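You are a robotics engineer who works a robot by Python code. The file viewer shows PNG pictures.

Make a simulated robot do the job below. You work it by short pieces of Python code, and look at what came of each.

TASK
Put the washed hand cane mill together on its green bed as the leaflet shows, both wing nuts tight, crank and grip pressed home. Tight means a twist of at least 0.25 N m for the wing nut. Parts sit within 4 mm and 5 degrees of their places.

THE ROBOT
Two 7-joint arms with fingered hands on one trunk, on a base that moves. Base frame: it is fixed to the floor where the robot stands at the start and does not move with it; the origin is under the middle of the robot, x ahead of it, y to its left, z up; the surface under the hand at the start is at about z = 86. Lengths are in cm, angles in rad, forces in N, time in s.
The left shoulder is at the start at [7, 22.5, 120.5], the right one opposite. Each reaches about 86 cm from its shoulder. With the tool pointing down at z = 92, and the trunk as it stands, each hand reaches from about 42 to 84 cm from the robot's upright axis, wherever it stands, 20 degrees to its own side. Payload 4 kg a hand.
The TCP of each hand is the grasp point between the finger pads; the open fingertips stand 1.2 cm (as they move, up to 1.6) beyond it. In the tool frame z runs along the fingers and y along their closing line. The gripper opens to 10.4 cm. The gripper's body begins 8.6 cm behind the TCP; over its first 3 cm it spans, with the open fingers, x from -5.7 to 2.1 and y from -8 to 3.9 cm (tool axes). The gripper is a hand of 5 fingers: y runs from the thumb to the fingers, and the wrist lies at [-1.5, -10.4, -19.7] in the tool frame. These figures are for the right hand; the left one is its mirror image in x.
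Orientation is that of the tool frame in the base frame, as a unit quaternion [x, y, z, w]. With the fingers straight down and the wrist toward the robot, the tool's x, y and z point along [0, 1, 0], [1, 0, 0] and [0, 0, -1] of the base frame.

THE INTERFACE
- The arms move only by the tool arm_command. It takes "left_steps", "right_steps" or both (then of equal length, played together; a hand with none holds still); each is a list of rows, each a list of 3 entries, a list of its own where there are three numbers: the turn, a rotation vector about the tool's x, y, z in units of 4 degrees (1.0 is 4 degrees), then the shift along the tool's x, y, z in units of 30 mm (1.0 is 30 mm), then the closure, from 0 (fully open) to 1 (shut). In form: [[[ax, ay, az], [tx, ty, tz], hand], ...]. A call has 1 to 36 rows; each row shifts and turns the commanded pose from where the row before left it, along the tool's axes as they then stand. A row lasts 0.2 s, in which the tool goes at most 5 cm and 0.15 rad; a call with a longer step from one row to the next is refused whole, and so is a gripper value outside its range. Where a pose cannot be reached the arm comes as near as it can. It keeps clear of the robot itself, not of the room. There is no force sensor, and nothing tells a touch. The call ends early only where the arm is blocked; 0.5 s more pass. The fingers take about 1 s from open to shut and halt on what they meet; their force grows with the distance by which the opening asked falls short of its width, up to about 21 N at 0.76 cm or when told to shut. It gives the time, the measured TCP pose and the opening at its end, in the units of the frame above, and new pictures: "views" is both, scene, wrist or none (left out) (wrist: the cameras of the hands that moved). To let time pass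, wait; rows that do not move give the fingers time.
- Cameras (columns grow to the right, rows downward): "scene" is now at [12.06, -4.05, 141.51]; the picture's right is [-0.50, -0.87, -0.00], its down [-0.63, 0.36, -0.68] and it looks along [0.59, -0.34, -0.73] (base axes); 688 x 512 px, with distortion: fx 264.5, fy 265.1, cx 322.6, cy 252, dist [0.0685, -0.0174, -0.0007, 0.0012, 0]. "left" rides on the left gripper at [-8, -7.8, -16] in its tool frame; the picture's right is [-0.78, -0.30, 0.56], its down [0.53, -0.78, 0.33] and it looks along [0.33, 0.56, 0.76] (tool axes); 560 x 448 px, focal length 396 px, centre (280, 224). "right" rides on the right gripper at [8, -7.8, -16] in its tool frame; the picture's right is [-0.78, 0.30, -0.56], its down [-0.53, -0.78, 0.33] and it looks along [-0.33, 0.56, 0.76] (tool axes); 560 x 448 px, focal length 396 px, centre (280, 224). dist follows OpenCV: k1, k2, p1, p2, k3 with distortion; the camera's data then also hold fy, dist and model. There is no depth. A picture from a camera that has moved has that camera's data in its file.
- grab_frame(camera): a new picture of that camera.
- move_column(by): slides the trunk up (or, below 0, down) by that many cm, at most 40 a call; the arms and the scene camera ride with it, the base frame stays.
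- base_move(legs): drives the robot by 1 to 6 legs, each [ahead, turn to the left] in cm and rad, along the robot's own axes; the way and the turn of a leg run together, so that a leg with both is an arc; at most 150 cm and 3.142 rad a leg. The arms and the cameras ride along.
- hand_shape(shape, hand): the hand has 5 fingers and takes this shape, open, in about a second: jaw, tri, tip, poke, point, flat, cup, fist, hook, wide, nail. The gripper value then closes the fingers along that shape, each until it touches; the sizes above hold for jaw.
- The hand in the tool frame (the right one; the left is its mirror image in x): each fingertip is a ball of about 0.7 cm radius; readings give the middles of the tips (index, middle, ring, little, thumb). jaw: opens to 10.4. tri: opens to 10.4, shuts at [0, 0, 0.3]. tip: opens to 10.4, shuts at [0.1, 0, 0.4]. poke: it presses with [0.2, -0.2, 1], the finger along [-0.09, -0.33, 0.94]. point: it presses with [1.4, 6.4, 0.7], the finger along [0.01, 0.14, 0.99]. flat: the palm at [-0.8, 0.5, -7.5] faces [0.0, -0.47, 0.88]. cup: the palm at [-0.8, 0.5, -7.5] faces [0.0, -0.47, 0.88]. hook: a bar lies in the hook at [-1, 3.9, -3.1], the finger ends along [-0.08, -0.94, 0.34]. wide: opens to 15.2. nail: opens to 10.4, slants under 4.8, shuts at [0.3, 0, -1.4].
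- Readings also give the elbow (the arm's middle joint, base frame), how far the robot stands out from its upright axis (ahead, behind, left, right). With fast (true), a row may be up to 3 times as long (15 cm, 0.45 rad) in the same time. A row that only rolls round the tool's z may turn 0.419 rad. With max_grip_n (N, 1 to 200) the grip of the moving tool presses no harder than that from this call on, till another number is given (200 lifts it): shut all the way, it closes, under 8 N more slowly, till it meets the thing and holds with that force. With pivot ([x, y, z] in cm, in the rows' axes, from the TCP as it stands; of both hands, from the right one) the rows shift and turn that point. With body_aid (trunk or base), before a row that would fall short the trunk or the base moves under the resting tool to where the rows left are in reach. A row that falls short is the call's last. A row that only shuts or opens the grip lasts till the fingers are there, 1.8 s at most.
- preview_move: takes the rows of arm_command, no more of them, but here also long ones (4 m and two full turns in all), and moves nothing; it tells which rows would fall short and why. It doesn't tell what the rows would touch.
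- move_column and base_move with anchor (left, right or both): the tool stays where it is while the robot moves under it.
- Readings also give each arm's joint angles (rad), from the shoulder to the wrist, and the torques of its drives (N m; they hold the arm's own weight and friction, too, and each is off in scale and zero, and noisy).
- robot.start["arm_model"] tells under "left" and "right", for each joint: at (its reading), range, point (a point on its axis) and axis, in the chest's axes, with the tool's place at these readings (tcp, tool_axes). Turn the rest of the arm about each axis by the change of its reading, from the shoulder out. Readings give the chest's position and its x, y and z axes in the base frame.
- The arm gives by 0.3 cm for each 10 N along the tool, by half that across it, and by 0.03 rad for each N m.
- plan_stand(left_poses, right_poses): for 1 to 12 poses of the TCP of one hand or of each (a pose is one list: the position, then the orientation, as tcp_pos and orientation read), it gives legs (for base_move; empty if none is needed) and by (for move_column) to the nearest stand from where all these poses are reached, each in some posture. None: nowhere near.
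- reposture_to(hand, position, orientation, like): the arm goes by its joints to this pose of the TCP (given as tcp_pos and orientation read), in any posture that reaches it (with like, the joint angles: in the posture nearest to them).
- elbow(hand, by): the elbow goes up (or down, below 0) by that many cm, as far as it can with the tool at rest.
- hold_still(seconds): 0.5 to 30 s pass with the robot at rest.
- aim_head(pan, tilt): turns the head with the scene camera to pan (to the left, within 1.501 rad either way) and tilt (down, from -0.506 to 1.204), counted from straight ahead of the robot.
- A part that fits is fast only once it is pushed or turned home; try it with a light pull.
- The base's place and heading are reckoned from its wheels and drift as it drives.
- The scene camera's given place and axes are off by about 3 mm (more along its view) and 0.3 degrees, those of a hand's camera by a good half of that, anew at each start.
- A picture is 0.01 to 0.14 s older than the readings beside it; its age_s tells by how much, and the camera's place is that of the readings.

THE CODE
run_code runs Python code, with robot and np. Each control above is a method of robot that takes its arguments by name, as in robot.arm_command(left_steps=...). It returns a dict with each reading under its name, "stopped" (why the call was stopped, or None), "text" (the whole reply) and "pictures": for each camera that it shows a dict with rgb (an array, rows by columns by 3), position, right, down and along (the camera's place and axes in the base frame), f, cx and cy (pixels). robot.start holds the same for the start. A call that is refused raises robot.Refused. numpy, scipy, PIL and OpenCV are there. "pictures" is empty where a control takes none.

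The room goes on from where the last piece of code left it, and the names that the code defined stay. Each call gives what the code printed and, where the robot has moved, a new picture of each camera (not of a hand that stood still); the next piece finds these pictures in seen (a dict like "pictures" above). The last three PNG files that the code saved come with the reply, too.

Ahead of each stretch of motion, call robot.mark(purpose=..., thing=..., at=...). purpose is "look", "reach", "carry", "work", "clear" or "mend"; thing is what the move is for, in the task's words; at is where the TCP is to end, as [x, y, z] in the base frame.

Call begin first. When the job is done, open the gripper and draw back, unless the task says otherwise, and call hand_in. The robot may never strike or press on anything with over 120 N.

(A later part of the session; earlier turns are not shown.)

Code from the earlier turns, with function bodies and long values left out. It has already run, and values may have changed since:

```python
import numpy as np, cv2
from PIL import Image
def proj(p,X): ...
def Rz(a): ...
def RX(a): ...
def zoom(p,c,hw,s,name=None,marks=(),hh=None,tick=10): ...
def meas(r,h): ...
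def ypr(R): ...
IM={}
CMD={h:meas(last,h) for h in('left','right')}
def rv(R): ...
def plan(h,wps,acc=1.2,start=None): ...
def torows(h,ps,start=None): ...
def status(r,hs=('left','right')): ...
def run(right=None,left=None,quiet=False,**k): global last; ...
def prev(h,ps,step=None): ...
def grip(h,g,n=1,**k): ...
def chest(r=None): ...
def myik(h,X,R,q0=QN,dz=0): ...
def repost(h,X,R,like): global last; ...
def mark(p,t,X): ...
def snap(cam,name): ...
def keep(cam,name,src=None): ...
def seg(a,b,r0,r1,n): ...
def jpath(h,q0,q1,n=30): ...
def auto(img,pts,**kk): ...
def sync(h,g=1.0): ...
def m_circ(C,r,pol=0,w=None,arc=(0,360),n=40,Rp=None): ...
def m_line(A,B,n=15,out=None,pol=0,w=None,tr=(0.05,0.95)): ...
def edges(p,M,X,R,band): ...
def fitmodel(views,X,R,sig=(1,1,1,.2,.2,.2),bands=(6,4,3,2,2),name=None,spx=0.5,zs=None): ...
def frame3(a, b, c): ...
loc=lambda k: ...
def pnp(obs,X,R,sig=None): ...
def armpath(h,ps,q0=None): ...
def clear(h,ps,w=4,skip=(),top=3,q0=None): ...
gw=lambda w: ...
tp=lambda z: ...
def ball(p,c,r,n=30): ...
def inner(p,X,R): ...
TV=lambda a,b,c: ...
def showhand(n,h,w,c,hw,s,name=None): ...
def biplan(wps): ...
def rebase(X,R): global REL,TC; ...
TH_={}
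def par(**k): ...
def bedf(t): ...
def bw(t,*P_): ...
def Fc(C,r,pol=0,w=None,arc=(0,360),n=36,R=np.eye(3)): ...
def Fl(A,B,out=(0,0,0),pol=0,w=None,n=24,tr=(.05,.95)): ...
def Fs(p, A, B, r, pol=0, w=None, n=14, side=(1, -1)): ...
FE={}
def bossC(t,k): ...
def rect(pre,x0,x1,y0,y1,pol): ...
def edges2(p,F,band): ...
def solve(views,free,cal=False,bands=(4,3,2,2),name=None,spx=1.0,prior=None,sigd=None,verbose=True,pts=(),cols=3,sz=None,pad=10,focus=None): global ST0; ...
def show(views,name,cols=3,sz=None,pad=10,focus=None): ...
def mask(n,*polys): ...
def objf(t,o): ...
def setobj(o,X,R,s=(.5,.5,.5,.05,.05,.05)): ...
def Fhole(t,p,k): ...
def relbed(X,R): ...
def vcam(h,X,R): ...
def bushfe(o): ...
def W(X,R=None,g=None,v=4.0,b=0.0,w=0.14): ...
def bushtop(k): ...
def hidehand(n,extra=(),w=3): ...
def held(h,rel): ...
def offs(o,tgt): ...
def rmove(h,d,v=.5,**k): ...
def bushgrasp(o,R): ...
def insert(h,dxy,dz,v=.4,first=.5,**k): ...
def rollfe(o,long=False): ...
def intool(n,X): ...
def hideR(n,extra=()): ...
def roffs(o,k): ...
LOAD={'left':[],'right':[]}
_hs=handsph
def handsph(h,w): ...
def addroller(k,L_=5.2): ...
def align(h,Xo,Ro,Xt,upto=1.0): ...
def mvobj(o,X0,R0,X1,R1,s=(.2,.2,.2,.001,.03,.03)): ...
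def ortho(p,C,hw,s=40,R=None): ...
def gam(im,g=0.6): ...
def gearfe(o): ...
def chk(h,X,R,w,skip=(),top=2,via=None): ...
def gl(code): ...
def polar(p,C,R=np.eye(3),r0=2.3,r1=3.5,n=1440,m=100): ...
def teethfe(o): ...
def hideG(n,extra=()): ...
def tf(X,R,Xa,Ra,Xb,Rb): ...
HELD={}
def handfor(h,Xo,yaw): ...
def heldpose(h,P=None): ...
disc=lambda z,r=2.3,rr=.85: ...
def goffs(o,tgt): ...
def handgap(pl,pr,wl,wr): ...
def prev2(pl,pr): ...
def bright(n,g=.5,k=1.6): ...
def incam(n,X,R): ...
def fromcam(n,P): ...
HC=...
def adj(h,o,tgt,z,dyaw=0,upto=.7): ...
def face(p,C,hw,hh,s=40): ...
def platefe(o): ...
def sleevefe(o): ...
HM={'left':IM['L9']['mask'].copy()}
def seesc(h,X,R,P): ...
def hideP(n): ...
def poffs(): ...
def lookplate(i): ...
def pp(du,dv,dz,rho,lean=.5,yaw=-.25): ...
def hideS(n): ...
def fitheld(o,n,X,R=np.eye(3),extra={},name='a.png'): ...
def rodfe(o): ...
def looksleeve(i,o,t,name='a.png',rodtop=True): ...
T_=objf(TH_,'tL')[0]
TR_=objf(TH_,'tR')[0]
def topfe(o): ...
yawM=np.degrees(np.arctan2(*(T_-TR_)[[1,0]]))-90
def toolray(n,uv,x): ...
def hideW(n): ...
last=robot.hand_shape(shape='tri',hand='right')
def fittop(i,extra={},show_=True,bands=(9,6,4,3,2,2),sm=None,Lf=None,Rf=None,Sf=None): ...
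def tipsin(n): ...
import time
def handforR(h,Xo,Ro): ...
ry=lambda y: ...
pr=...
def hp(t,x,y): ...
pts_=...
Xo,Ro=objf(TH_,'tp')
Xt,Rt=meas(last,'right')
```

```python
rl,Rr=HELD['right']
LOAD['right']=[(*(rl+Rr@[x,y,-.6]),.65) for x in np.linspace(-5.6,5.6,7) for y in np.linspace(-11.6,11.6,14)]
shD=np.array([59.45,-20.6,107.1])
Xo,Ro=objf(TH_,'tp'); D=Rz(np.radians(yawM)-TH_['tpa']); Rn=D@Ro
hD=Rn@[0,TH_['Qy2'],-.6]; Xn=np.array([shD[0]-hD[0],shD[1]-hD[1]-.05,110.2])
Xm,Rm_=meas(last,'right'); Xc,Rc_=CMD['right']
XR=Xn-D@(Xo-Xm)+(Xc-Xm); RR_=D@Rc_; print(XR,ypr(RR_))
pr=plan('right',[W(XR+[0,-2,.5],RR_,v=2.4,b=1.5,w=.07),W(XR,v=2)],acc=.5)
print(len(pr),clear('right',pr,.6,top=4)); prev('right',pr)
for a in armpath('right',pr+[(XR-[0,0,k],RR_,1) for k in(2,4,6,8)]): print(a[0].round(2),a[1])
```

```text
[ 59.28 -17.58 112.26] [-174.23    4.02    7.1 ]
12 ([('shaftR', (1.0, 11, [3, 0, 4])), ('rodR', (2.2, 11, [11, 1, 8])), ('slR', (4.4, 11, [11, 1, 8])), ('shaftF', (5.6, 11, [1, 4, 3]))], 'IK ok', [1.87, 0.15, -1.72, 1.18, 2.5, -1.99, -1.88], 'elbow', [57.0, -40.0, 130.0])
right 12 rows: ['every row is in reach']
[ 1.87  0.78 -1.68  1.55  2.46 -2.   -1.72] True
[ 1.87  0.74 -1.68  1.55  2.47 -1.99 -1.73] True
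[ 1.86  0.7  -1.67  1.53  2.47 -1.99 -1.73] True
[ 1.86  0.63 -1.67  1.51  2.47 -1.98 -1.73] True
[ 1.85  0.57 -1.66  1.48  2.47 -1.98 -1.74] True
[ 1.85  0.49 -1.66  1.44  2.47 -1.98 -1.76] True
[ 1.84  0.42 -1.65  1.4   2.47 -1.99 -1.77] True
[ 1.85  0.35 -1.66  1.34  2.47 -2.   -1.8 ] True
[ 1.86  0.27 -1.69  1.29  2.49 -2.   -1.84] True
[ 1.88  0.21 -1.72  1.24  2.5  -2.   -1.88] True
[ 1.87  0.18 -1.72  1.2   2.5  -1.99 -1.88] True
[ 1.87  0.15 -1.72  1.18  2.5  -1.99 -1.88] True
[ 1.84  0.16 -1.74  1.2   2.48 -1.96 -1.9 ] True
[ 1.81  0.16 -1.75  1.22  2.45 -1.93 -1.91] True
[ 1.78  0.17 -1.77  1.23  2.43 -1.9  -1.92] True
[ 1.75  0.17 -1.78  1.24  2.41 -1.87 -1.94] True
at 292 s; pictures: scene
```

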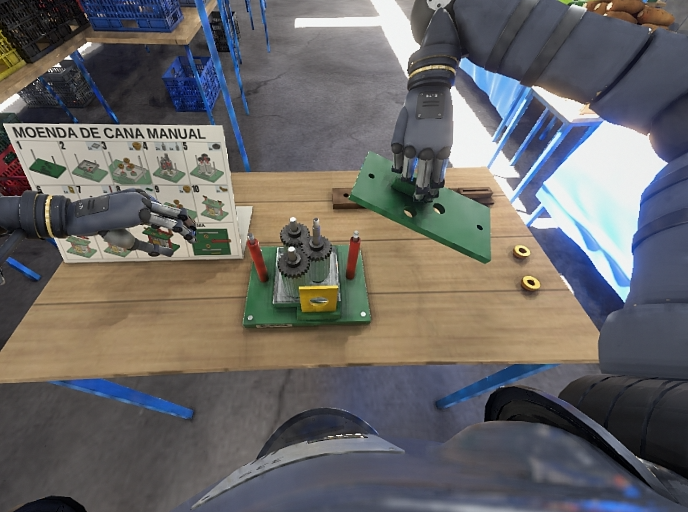

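```python
run(right=pr)
s=snap('scene','S85'); r=snap('right','R85'); l=snap('left','L85')
def maskhand(n,w=.6,extra=0.1):
    p=IM[n]; X,R=meas(last,'right'); m=np.zeros(p['rgb'].shape[:2],np.uint8)
    for x,y,z,r_ in _hs('right',w):
        c=X+R@[x,y,z]
        if (c-p['position'])@p['along']>5: cv2.fillPoly(m,[ball(p,c,r_+extra).astype(np.int32)],1)
    p['mask']=(m>0)|(HM['left'] if p['cam']=='left' else False)
def looktop(i,Lf=['tpF','tpFl','tpL','tpLl'],bands=(7,5,3,2,2),sg=(.3,.3,.3,.04,.05,.08),init=True):
    L_,S_='L%d'%i,'S%d'%i; maskhand(S_); maskhand(L_)
    if init: setobj('tp',*heldpose('right'),s=sg)
    solve({S_:['tphR','tphL','tphD','tphF','tpF','tpB','tpL','tpR','tpFl','sFL','sFR','eL','eR'],L_:Lf+['sFL','sFR','sBL','gCt','fpL','fpR']},['tp'+k for k in 'xyzabc'],bands=bands,name='a.png',focus=['tpF','tpL','tpR'],pad=15,cols=2)
    Xo,Ro=objf(TH_,'tp'); Xt,Rt=meas(last,'right'); HELD['right']=(Rt.T@(Xo-Xt),Rt.T@Ro); print(Xo,np.degrees([TH_['tpa'],TH_['tpb'],TH_['tpc']])-[yawM,0,0])
    for nm,y,T in(('drive',TH_['Qy2'],shD),('rodR',-9.975,TR_),('rodL',9.975,T_)): print(nm,'top',Xo+Ro@[0,y,0]-T,'bottom',Xo+Ro@[0,y,-TH_['Qt']]-T)
    tipsin('R83')
solve({'S83':['fpL','fpR','fpT','fpH','sFL','sFR','eL','eR','gCt'],'L83':['fpL','fpR','fpT','sFL','sFR','sBL','gCt']},['fp'+k for k in 'xyzabc'],verbose=False)
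looktop(85)
```

```text
right X [ 59.31 -17.57 112.3 ] ypr [-174.26    4.55    6.9 ] err [0.03 0.01 0.04] [ 0.14  0.55 -0.05] w 0.4 q [ 1.85  0.15 -1.7   1.17  2.49 -2.   -1.88]
t 294.5 chest [ 14.55 -21.7  120.68] stopped None
tpx=59.326(0.030) tpy=-18.432(0.042) tpz=110.144(0.030) tpa=0.129(0.002) tpb=-0.003(0.003) tpc=0.307(0.002)
   S85 d [ 0.01 -0.01 -0.05] [-0.03 -0.01 -0.04] mad 0.18 tphR:20/20 tphL:20/20 tphD:14/20 tphF:14/20 tpF:28/30 tpB:15/30 tpL:20/20 tpR:20/20 tpFl:30/30 sFL:20/20 sFR:20/20 eL:25/30 eR:26/30
   L85 d [ 0.02 -0.01  0.11] [ 0.03  0.03 -0.01] mad 0.25 tpF:6/30 tpFl:27/30 tpL:11/20 tpLl:16/20 sFL:18/20 sFR:17/20 sBL:20/20 gCt:47/96 fpL:23/24 fpR:23/24
[ 59.33 -18.43 110.14] [ 6.88 -0.18 17.59]
drive top [ 0.18 -0.17  2.3 ] bottom [0.14 0.2  1.13]
rodR top [1.02 0.28 3.7 ] bottom [0.98 0.64 2.54]
rodL top [-1.27 -0.82  9.69] bottom [-1.31 -0.45  8.53]
index [-0.83  0.44  1.91]
middle [-0.97  1.93  1.17]
thumb [1.09 1.32 1.49]
at 295 s; pictures: scene, right, a.png
```

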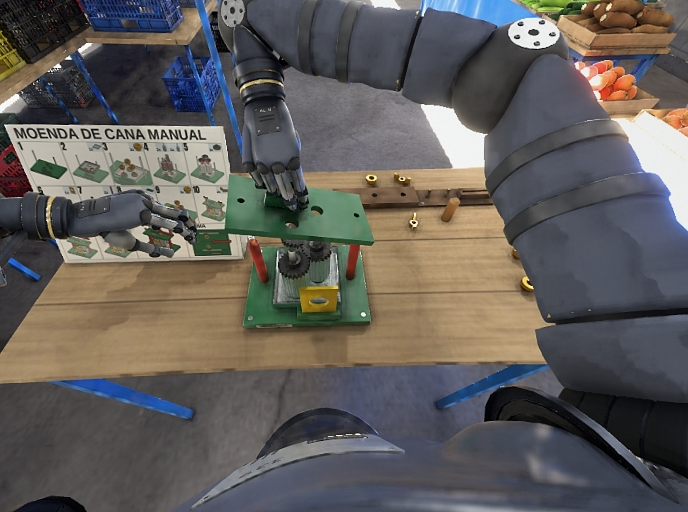

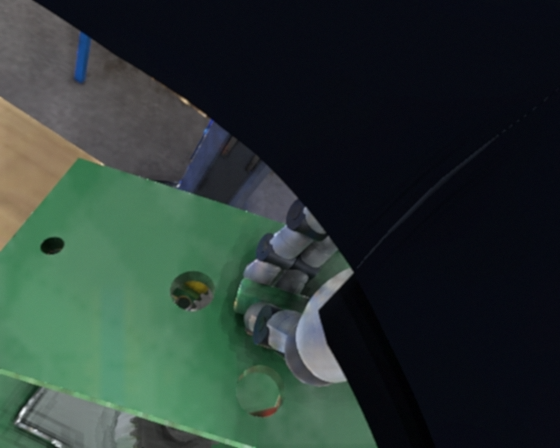

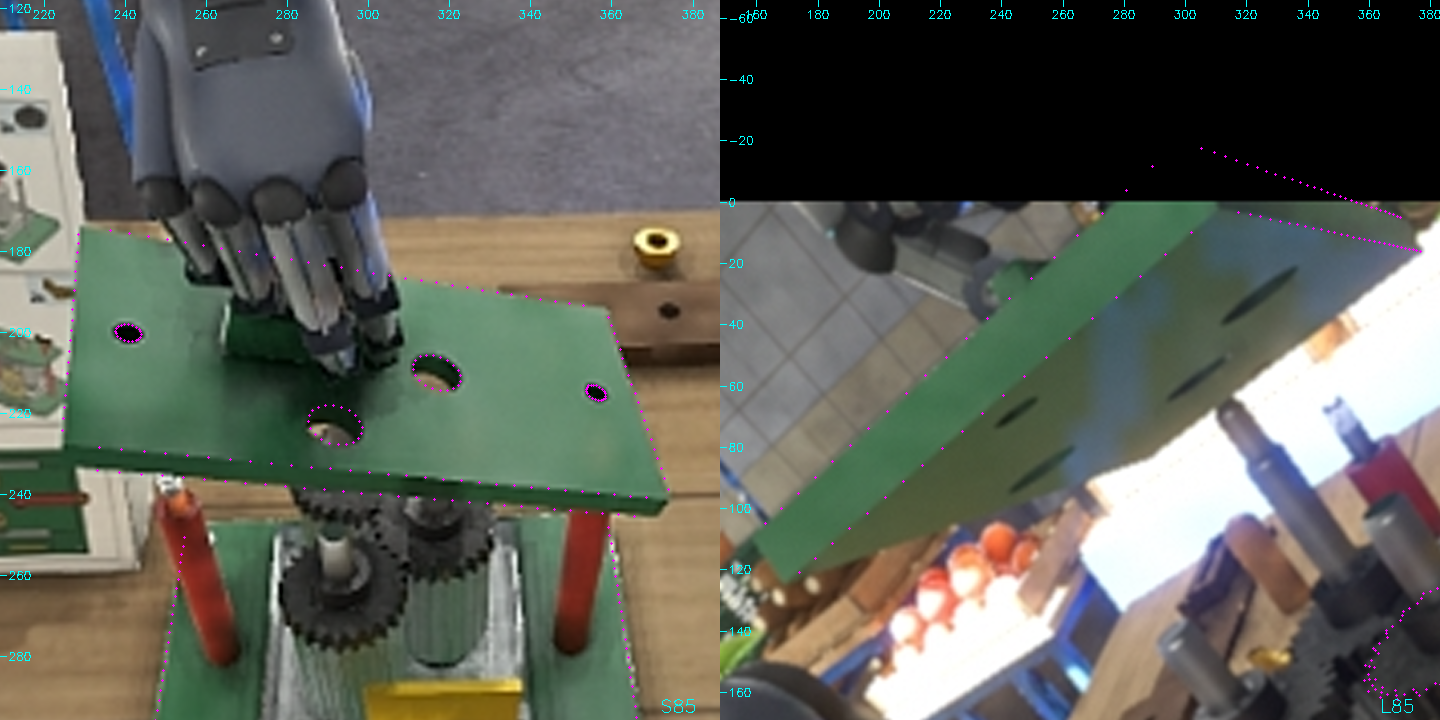

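```python
def mvplate(dyaw,piv_y,tgt_xy,dz,v=.5,w=.035,piv_z=None):
    Xo,Ro=objf(TH_,'tp'); P=Xo+Ro@[0,piv_y,-TH_['Qt'] if piv_z is None else piv_z]; D=Rz(np.radians(dyaw)); Xc,Rc_=CMD['right']; Xm=meas(last,'right')[0]
    Pn=np.array([tgt_xy[0],tgt_xy[1],P[2]+dz]); return Pn+D@(Xm-P)+(Xc-Xm),D@Rc_
X1,R1=mvplate(-6.5,TH_['Qy2'],shD[:2]+[0,-.15],-1.6); print(X1-CMD['right'][0])
pr=plan('right',[W(X1+[0,0,.9],R1,v=.5,w=.04),W(X1,v=.5)]); print(len(pr))
run(right=pr)
s=snap('scene','S86'); r=snap('right','R86'); l=snap('left','L86'); looktop(86)
```

```text
[ 0.19 -0.33 -1.6 ]
5
right X [ 59.54 -17.82 110.7 ] ypr [179.63   4.21   6.98] err [0.07 0.1  0.04] [0.12 0.19 0.36] w 0.4 q [ 1.82  0.2  -1.71  1.21  2.48 -1.93 -1.81]
t 296.0 chest [ 14.58 -21.7  120.68] stopped None
tpx=59.496(0.039) tpy=-18.779(0.041) tpz=108.566(0.027) tpa=0.007(0.003) tpb=-0.013(0.003) tpc=0.318(0.002)
   S86 d [ 0.01 -0.02 -0.05] [-0.03 -0.02 -0.02] mad 0.16 tphR:20/20 tphL:20/20 tphD:17/20 tphF:17/20 tpF:29/30 tpB:16/30 tpL:17/20 tpR:20/20 tpFl:28/30 sFL:20/20 sFR:20/20 eL:25/30 eR:24/30
   L86 d [ 0.02 -0.02  0.11] [ 0.03  0.04 -0.01] mad 0.33 tpF:25/30 tpFl:25/30 tpL:13/20 tpLl:16/20 sFL:20/20 sFR:16/20 sBL:20/20 gCt:47/96 fpL:19/24 fpR:22/24
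[ 59.5  -18.78 108.57] [-0.12 -0.75 18.23]
drive top [ 0.07 -0.53  0.69] bottom [ 0.08 -0.15 -0.47]
rodR top [ 0.07 -0.12  2.02] bottom [0.08 0.27 0.86]
rodL top [ 0.03 -1.12  8.22] bottom [ 0.04 -0.74  7.06]
index [-0.93  0.54  1.8 ]
middle [-1.01  2.02  1.1 ]
thumb [1.04 1.31 1.51]
at 296 s; pictures: scene, right, a.png
```

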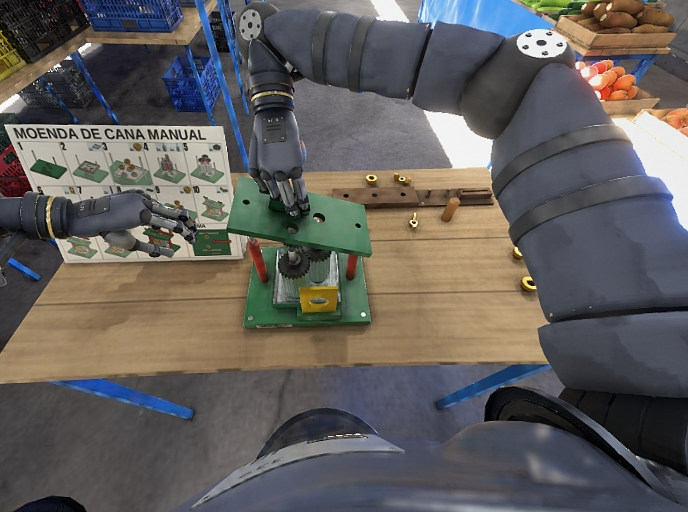

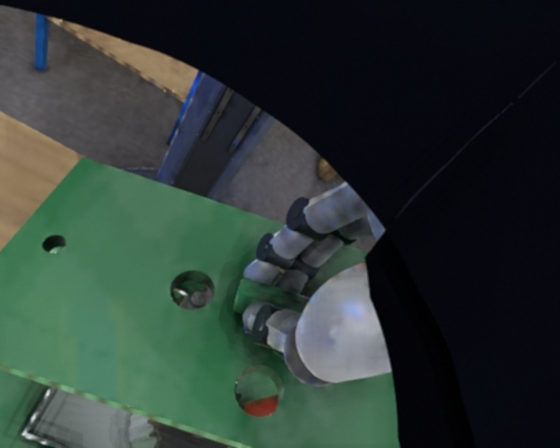

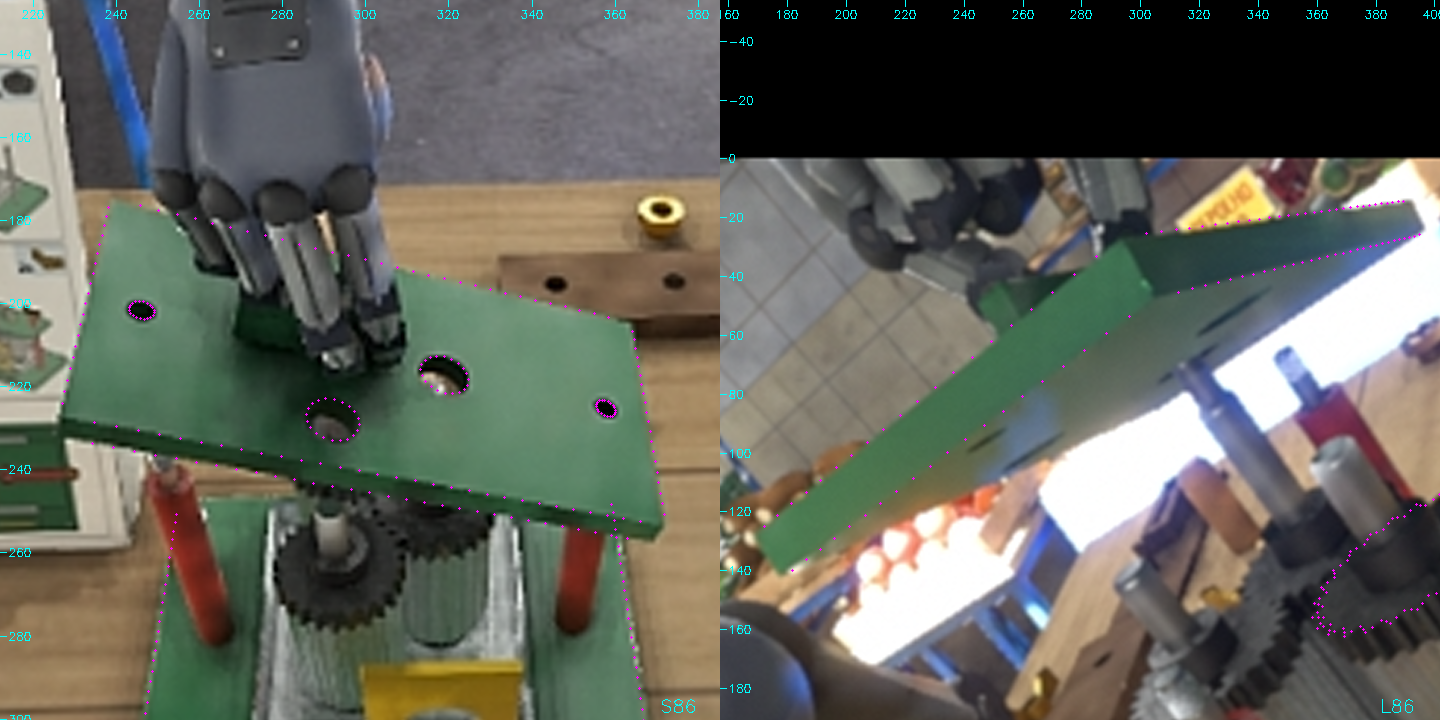

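```python
_lt=looktop
def looktop(i,Lf=['tpF','tpFl','tpL','tpLl'],bands=(7,5,3,2,2),sg=(.3,.3,.3,.04,.05,.08),init=True,Rf=['tphR','tphD','tpF','tpR','tpB']):
    L_,S_,R_='L%d'%i,'S%d'%i,'R%d'%i; maskhand(S_); maskhand(L_); hideP(R_); IM[R_]['mask']|=cv2.dilate((cv2.blur(IM[R_]['rgb'].max(2),(25,25))<22).astype(np.uint8),np.ones((31,31),np.uint8))>0
    if init is True: setobj('tp',*heldpose('right'),s=sg)
    elif init is not False: setobj('tp',*init,s=sg)
    solve({S_:['tphR','tphL','tphD','tphF','tpF','tpB','tpL','tpR','tpFl','sFL','sFR','eL','eR'],L_:Lf+['sFL','sFR','sBL','gCt','fpL','fpR']},['tp'+k for k in 'xyzabc'],bands=bands,name='a.png',focus=['tpF','tpL','tpR'],pad=15,cols=2)
    Xo,Ro=objf(TH_,'tp'); Xt,Rt=meas(last,'right'); HELD['right']=(Rt.T@(Xo-Xt),Rt.T@Ro); print(Xo,np.degrees([TH_['tpa'],TH_['tpb'],TH_['tpc']])-[yawM,0,0])
    for nm,y,T in(('drive',TH_['Qy2'],shD),('rodR',-9.975,TR_),('rodL',9.975,T_)): print(nm,'top',Xo+Ro@[0,y,0]-T,'bottom',Xo+Ro@[0,y,-TH_['Qt']]-T)
    tipsin('R83')
    Image.fromarray(np.hstack([gam(zoom(IM[R_],proj(IM[R_],Xo+Ro@[0,-9.975,0]),24,10)),gam(zoom(IM[R_],proj(IM[R_],Xo+Ro@[0,-2.5,0]),40,6)),gam(zoom(IM[L_],proj(IM[L_],T_),40,6))])).save('b.png')
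Xa=CMD['right'][0]
run(right=plan('right',[W(Xa+[-.07,-.1,-.7],v=.45),W(Xa+[-.07,-.1,-1.5],v=.3)]))
s=snap('scene','S87'); r=snap('right','R87'); l=snap('left','L87'); looktop(87); print(last['right_joint torques'])
```

```text
right X [ 59.48 -17.99 109.18] ypr [179.63   4.21   6.98] err [0.08 0.03 0.02] [0.12 0.19 0.36] w 0.4 q [ 1.81  0.2  -1.73  1.23  2.48 -1.9  -1.82]
t 297.4 chest [ 14.55 -21.66 120.39] stopped None
tpx=59.449(0.044) tpy=-18.920(0.041) tpz=107.077(0.026) tpa=0.008(0.003) tpb=-0.009(0.003) tpc=0.305(0.002)
   S87 d [ 0.01 -0.04 -0.02] [-0.03 -0.02 -0.04] mad 0.16 tphR:20/20 tphL:20/20 tphD:12/20 tphF:14/20 tpF:30/30 tpB:16/30 tpL:17/20 tpR:20/20 tpFl:28/30 sFL:20/20 sFR:20/20 eL:24/30 eR:21/30
   L87 d [ 0.04 -0.02  0.11] [ 0.02  0.06 -0.04] mad 0.34 tpF:29/30 tpFl:19/30 tpL:14/20 tpLl:13/20 sFL:18/20 sFR:18/20 sBL:20/20 gCt:47/96 fpL:22/24 fpR:23/24
[ 59.45 -18.92 107.08] [-0.06 -0.53 17.48]
drive top [ 0.02 -0.68 -0.77] bottom [ 0.03 -0.31 -1.93]
rodR top [ 0.02 -0.3   0.65] bottom [ 0.02  0.07 -0.51]
rodL top [-0.01 -1.22  6.61] bottom [-0.   -0.86  5.45]
index [-0.95  0.48  1.78]
middle [-1.02  1.97  1.1 ]
thumb [1.03 1.25 1.51]
[20.65, 0.92, 9.2, -2.75, 1.4, -0.98, 0.15]
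at 297 s; pictures: scene, right, a.png, b.png
```

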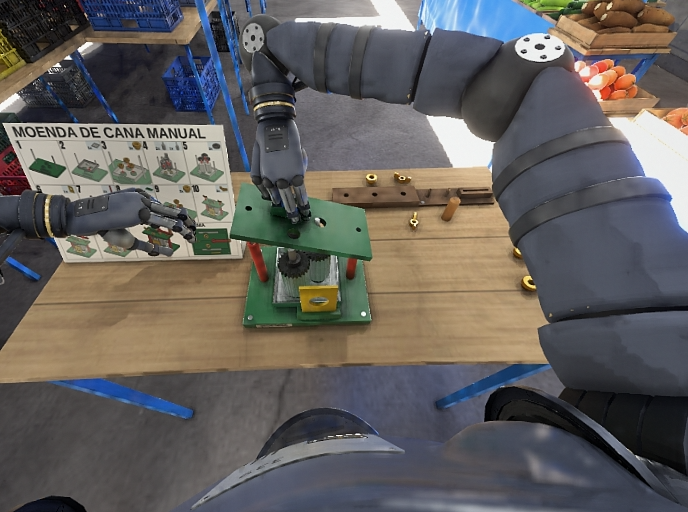

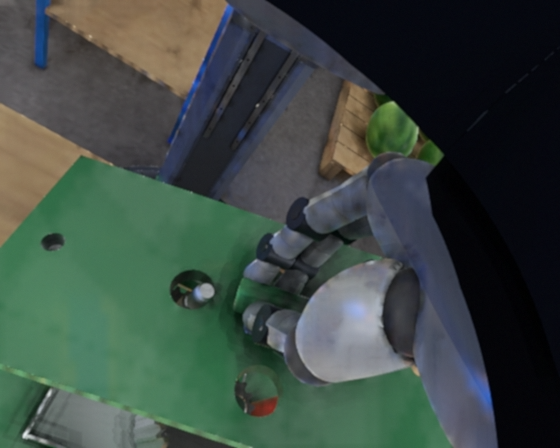

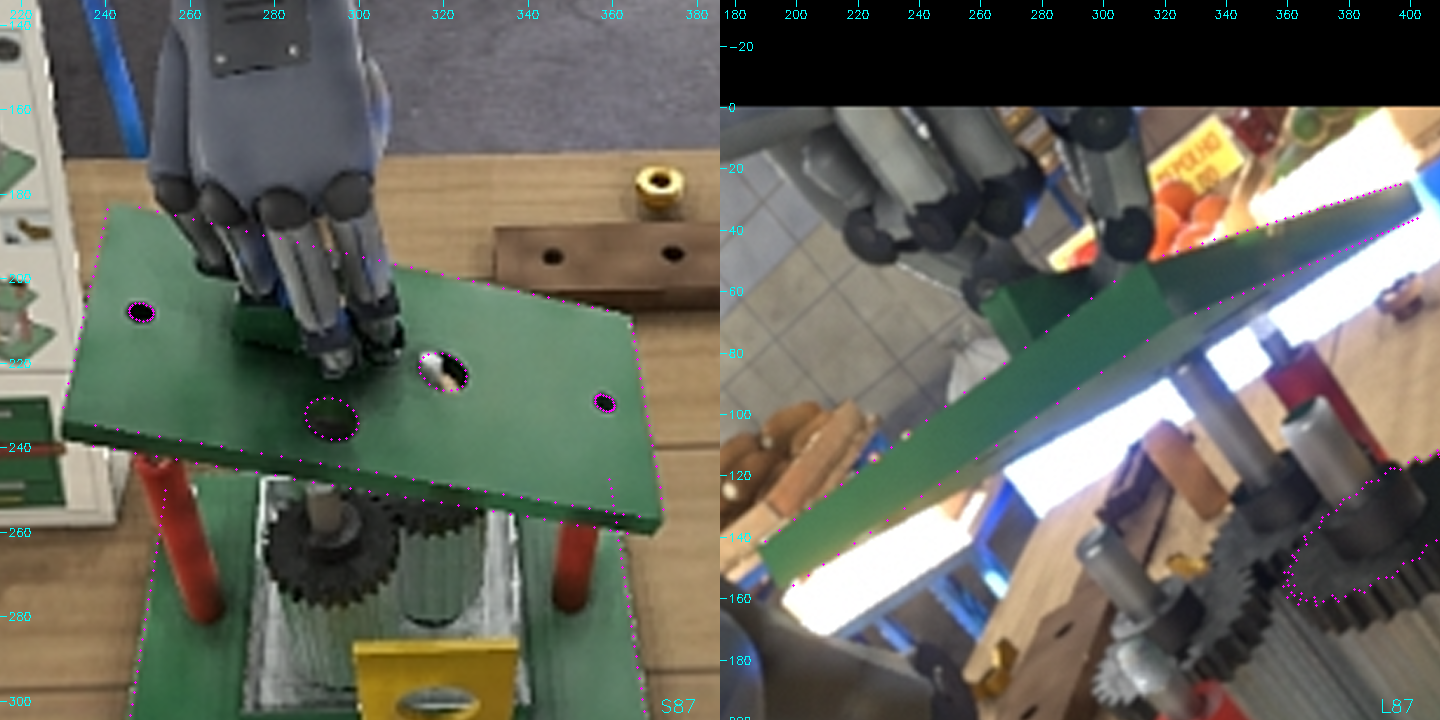

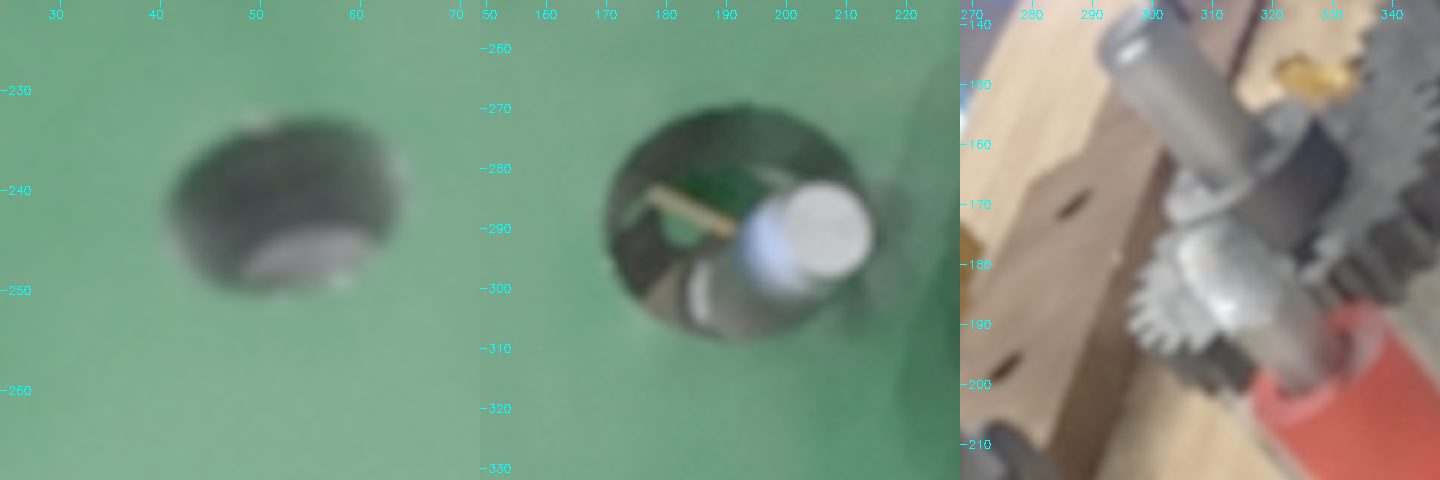

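```python
def swing(dth,dz,dyaw=0,n=8,dxy=(0,0)):
    Xo,Ro=objf(TH_,'tp'); P=Xo+Ro@[0,-9.975,-TH_['Qt']+.3]; Xc,Rc_=CMD['right']; Xm=meas(last,'right')[0]; out=[]
    for k in range(1,n+1):
        a=k/n; a=a*a*(3-2*a)*.5+a*.5; D=Rz(np.radians(dyaw*a))@RX(np.radians(dth*a)); out.append((P+np.array([dxy[0],dxy[1],dz])*a+D@(Xm-P)+(Xc-Xm),D@Rc_,1.0))
    return out
pr=swing(-12,-.5,dxy=(0,.03)); print(pr[-1][0]-CMD['right'][0],ypr(pr[-1][1])); LOAD['right']=[]; print(clear('right',pr,.5))
run(right=pr)
s=snap('scene','S88'); r=snap('right','R88'); l=snap('left','L88'); looktop(88); print(last['right_joint torques'])
```

```text
[ 0.    1.05 -2.74] [178.45   3.78  19.12]
([('shaftR', (1.2, 2, [1, 1, 0])), ('shaftF', (2.4, 7, [-1, 1, 0])), ('shaftB', (2.8, 7, [0, -1, 0]))], 'IK ok', [1.78, 0.05, -1.82, 1.09, 2.45, -1.99, -1.75], 'elbow', [57.0, -37.0, 127.0])
right X [ 59.34 -16.96 106.31] ypr [178.69   4.28  19.25] err [-0.06  0.01 -0.1 ] [-0.12  0.51  0.25] w 0.51 q [ 1.77  0.05 -1.81  1.08  2.44 -2.   -1.75]
t 299.6 chest [ 14.54 -21.73 120.54] stopped None
tpx=59.481(0.059) tpy=-18.259(0.038) tpz=104.375(0.052) tpa=0.013(0.004) tpb=-0.030(0.005) tpc=0.100(0.004)
   S88 d [ 0.01 -0.02 -0.03] [-0.03 -0.01  0.01] mad 0.20 tphR:20/20 tphL:20/20 tphD:17/20 tphF:12/20 tpF:30/30 tpB:17/30 tpL:18/20 tpR:20/20 tpFl:30/30 sFL:20/20 sFR:20/20 eL:25/30 eR:22/30
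   L88 d [ 0.01 -0.07  0.13] [-0.09  0.04  0.01] mad 0.26 tpF:30/30 tpFl:26/30 tpL:13/20 tpLl:10/20 sFL:17/20 sFR:19/20 sBL:20/20 gCt:38/96 fpL:21/24 fpR:23/24
[ 59.48 -18.26 104.38] [ 0.26 -1.71  5.71]
drive top [ 0.07 -0.12 -2.97] bottom [ 0.11  0.   -4.18]
rodR top [ 0.11 -0.05 -0.05] bottom [ 0.14  0.08 -1.26]
rodL top [-0.04 -0.15  1.9 ] bottom [-0.01 -0.03  0.69]
index [-1.08  0.57  2.  ]
middle [-1.14  2.34  1.14]
thumb [0.85 1.5  1.53]
[21.22, 1.24, 8.65, -2.12, 1.48, -0.96, 0.16]
at 300 s; pictures: scene, right, a.png, b.png
```

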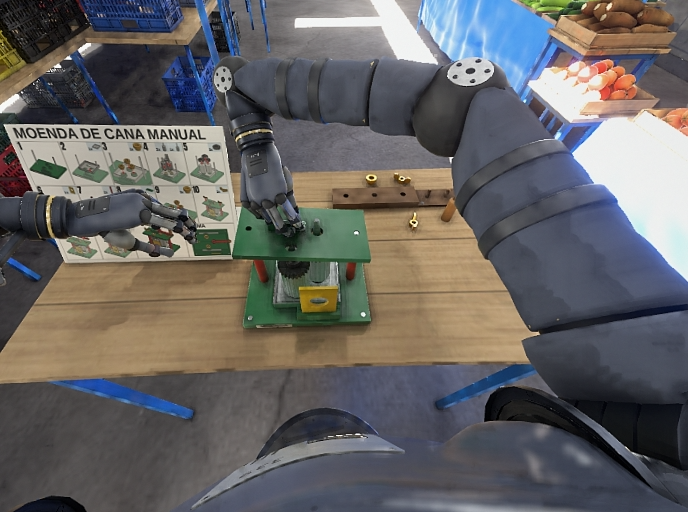

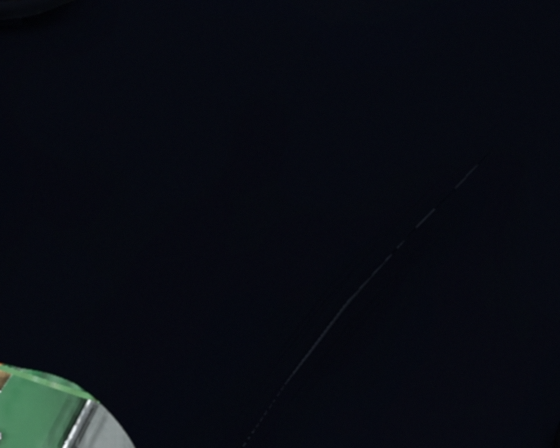

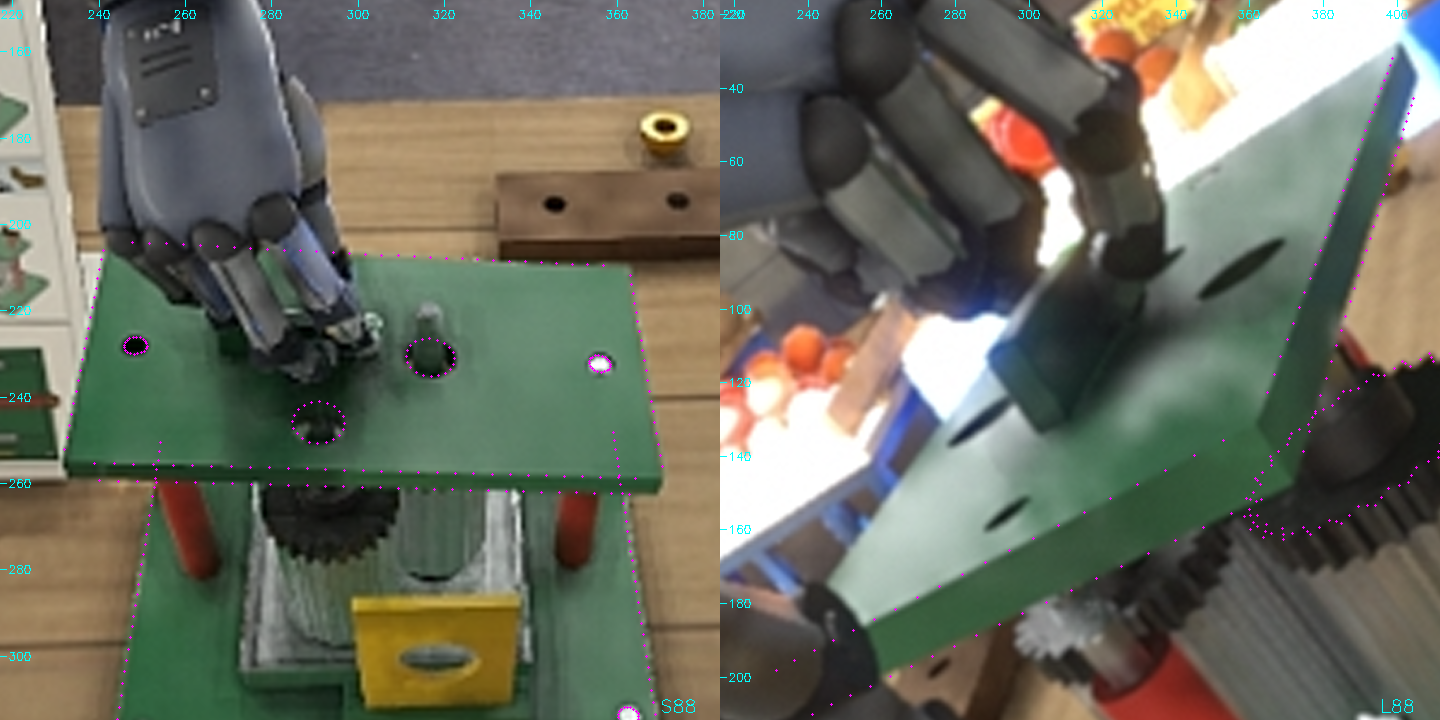

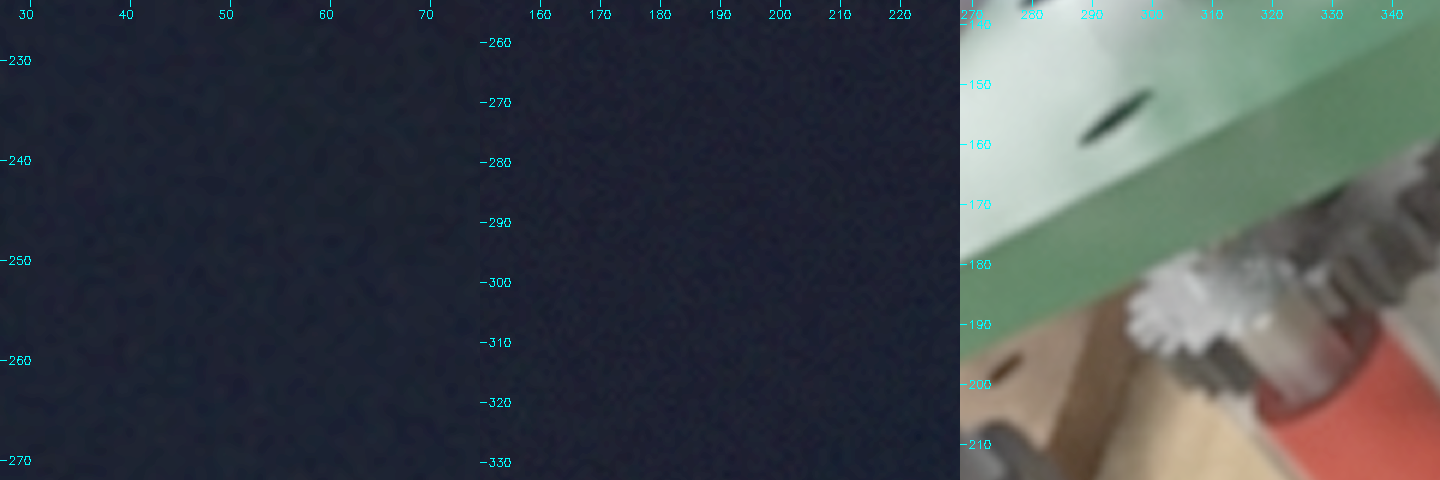

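```python
IM['L88']['mask']=HM['left'].copy()
looktop(88,Lf=['tpF','tpFl','tpL','tpLl','tphL','tphF','tphB','tpB'],init=False,bands=(3,2,2))
p=IM['L88']; Xo,Ro=objf(TH_,'tp')
zoom(p,(312,172),45,10,'b.png',marks=[proj(p,FE[f](TH_,p)[0]) for f in('tphL','tLe','tLs','tpL','tpLl')]);
```

```text
tpx=59.391(0.032) tpy=-18.263(0.037) tpz=104.459(0.027) tpa=0.008(0.003) tpb=-0.029(0.003) tpc=0.093(0.002)
   S88 d [ 0.02 -0.   -0.06] [-0.03 -0.01 -0.01] mad 0.21 tphR:20/20 tphL:20/20 tphD:17/20 tphF:12/20 tpF:30/30 tpB:17/30 tpL:18/20 tpR:20/20 tpFl:30/30 sFL:20/20 sFR:20/20 eL:25/30 eR:22/30
   L88 d [-0.   -0.07  0.13] [-0.08  0.03  0.03] mad 0.27 tpF:30/30 tpFl:27/30 tpL:13/20 tpLl:12/20 tphL:20/20 tphF:19/20 tphB:16/20 tpB:14/30 sFL:17/20 sFR:19/20 sBL:20/20 gCt:37/96 fpL:21/24 fpR:23/24
[ 59.39 -18.26 104.46] [-0.06 -1.63  5.35]
drive top [-0.03 -0.13 -2.87] bottom [ 0.   -0.01 -4.09]
rodR top [-0.04 -0.06  0.1 ] bottom [-0.01  0.06 -1.11]
rodL top [-0.07 -0.15  1.92] bottom [-0.04 -0.03  0.71]
index [-1.    0.55  1.92]
middle [-1.07  2.33  1.07]
thumb [0.93 1.49 1.45]
at 300 s; pictures: a.png, b.png
```

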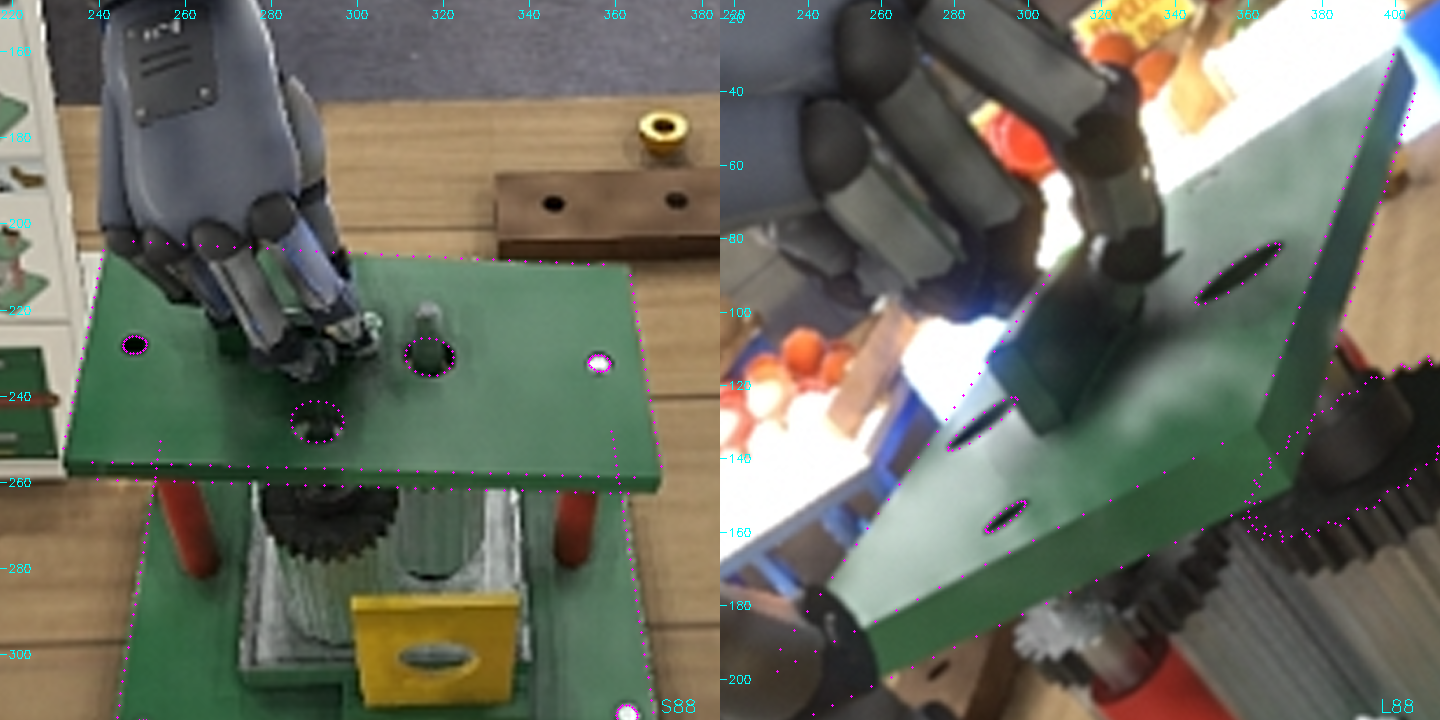

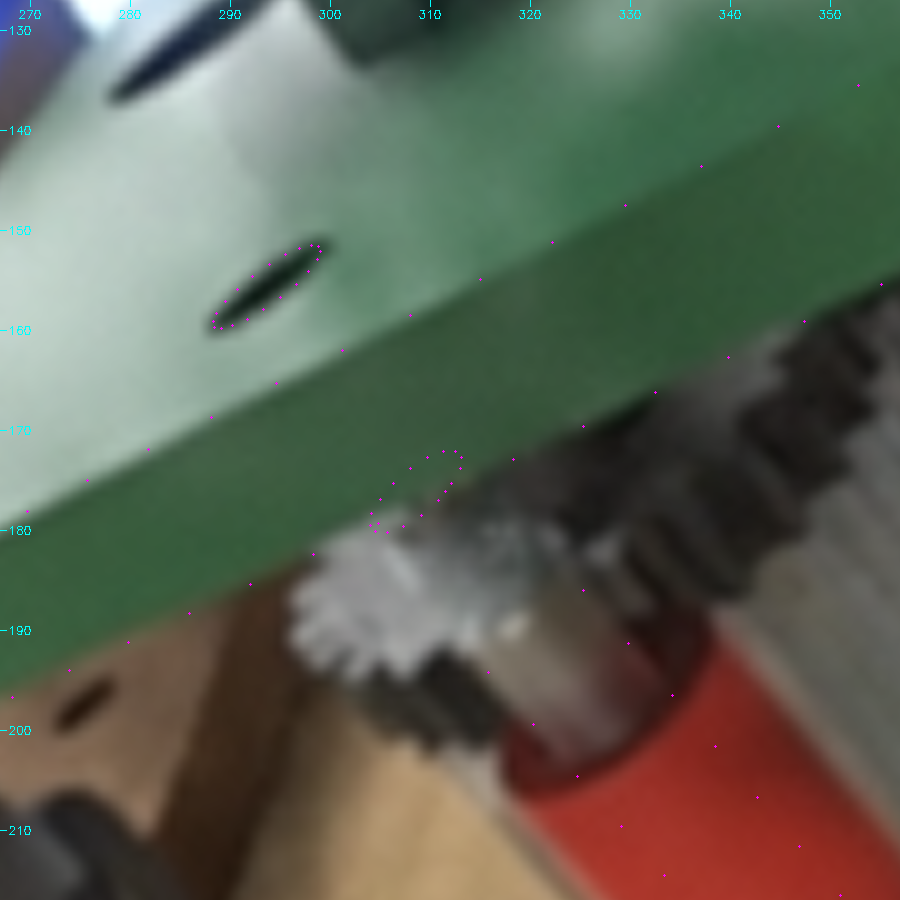

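```python
pr=swing(-3.2,-.2,dyaw=-.05,n=4); print(pr[-1][0]-CMD['right'][0])
run(right=pr)
s=snap('scene','S89'); r=snap('right','R89'); l=snap('left','L89')
LF=['tpF','tpFl','tpL','tpLl','tphL','tphF','tphB']
_mh=maskhand
def maskhand(n,w=.6,extra=0.1):
    if IM[n]['cam']=='left': IM[n]['mask']=HM['left'].copy()
    else: _mh(n,w,extra)
looktop(89,Lf=LF); print(last['right_joint torques'])
```

```text
[ 0.01  0.19 -0.83]
right X [ 59.35 -16.7  105.69] ypr [178.58   4.01  22.33] err [-0.06  0.08  0.1 ] [0.01 0.32 0.4 ] w 0.45 q [ 1.76  0.01 -1.85  1.04  2.45 -2.02 -1.75]
t 301.4 chest [ 14.52 -21.78 120.27] stopped None
tpx=59.374(0.030) tpy=-18.165(0.037) tpz=103.770(0.031) tpa=0.009(0.003) tpb=-0.044(0.003) tpc=0.039(0.003)
   S89 d [ 0.02  0.01 -0.05] [-0.03 -0.02 -0.03] mad 0.18 tphR:17/20 tphL:20/20 tphD:16/20 tphF:3/20 tpF:30/30 tpB:15/30 tpL:17/20 tpR:20/20 tpFl:30/30 sFL:20/20 sFR:20/20 eL:24/30 eR:22/30
   L89 d [-0.01 -0.08  0.11] [-0.07  0.04  0.04] mad 0.28 tpF:29/30 tpFl:29/30 tpL:13/20 tpLl:14/20 tphL:20/20 tphF:17/20 tphB:16/20 sFL:17/20 sFR:18/20 sBL:20/20 gCt:21/96 fpL:21/24 fpR:23/24
[ 59.37 -18.17 103.77] [ 0.04 -2.5   2.23]
drive top [-0.05 -0.04 -3.43] bottom [ 0.    0.01 -4.64]
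rodR top [-0.05  0.   -0.05] bottom [ 0.    0.05 -1.26]
rodL top [-0.1  -0.01  0.69] bottom [-0.04  0.03 -0.52]
index [-0.92  0.61  2.07]
middle [-0.94  2.23  1.2 ]
thumb [1.02 1.4  1.66]
[21.49, 1.21, 8.71, -2.05, 1.58, -1.15, 0.23]
at 301 s; pictures: scene, right, a.png, b.png
```

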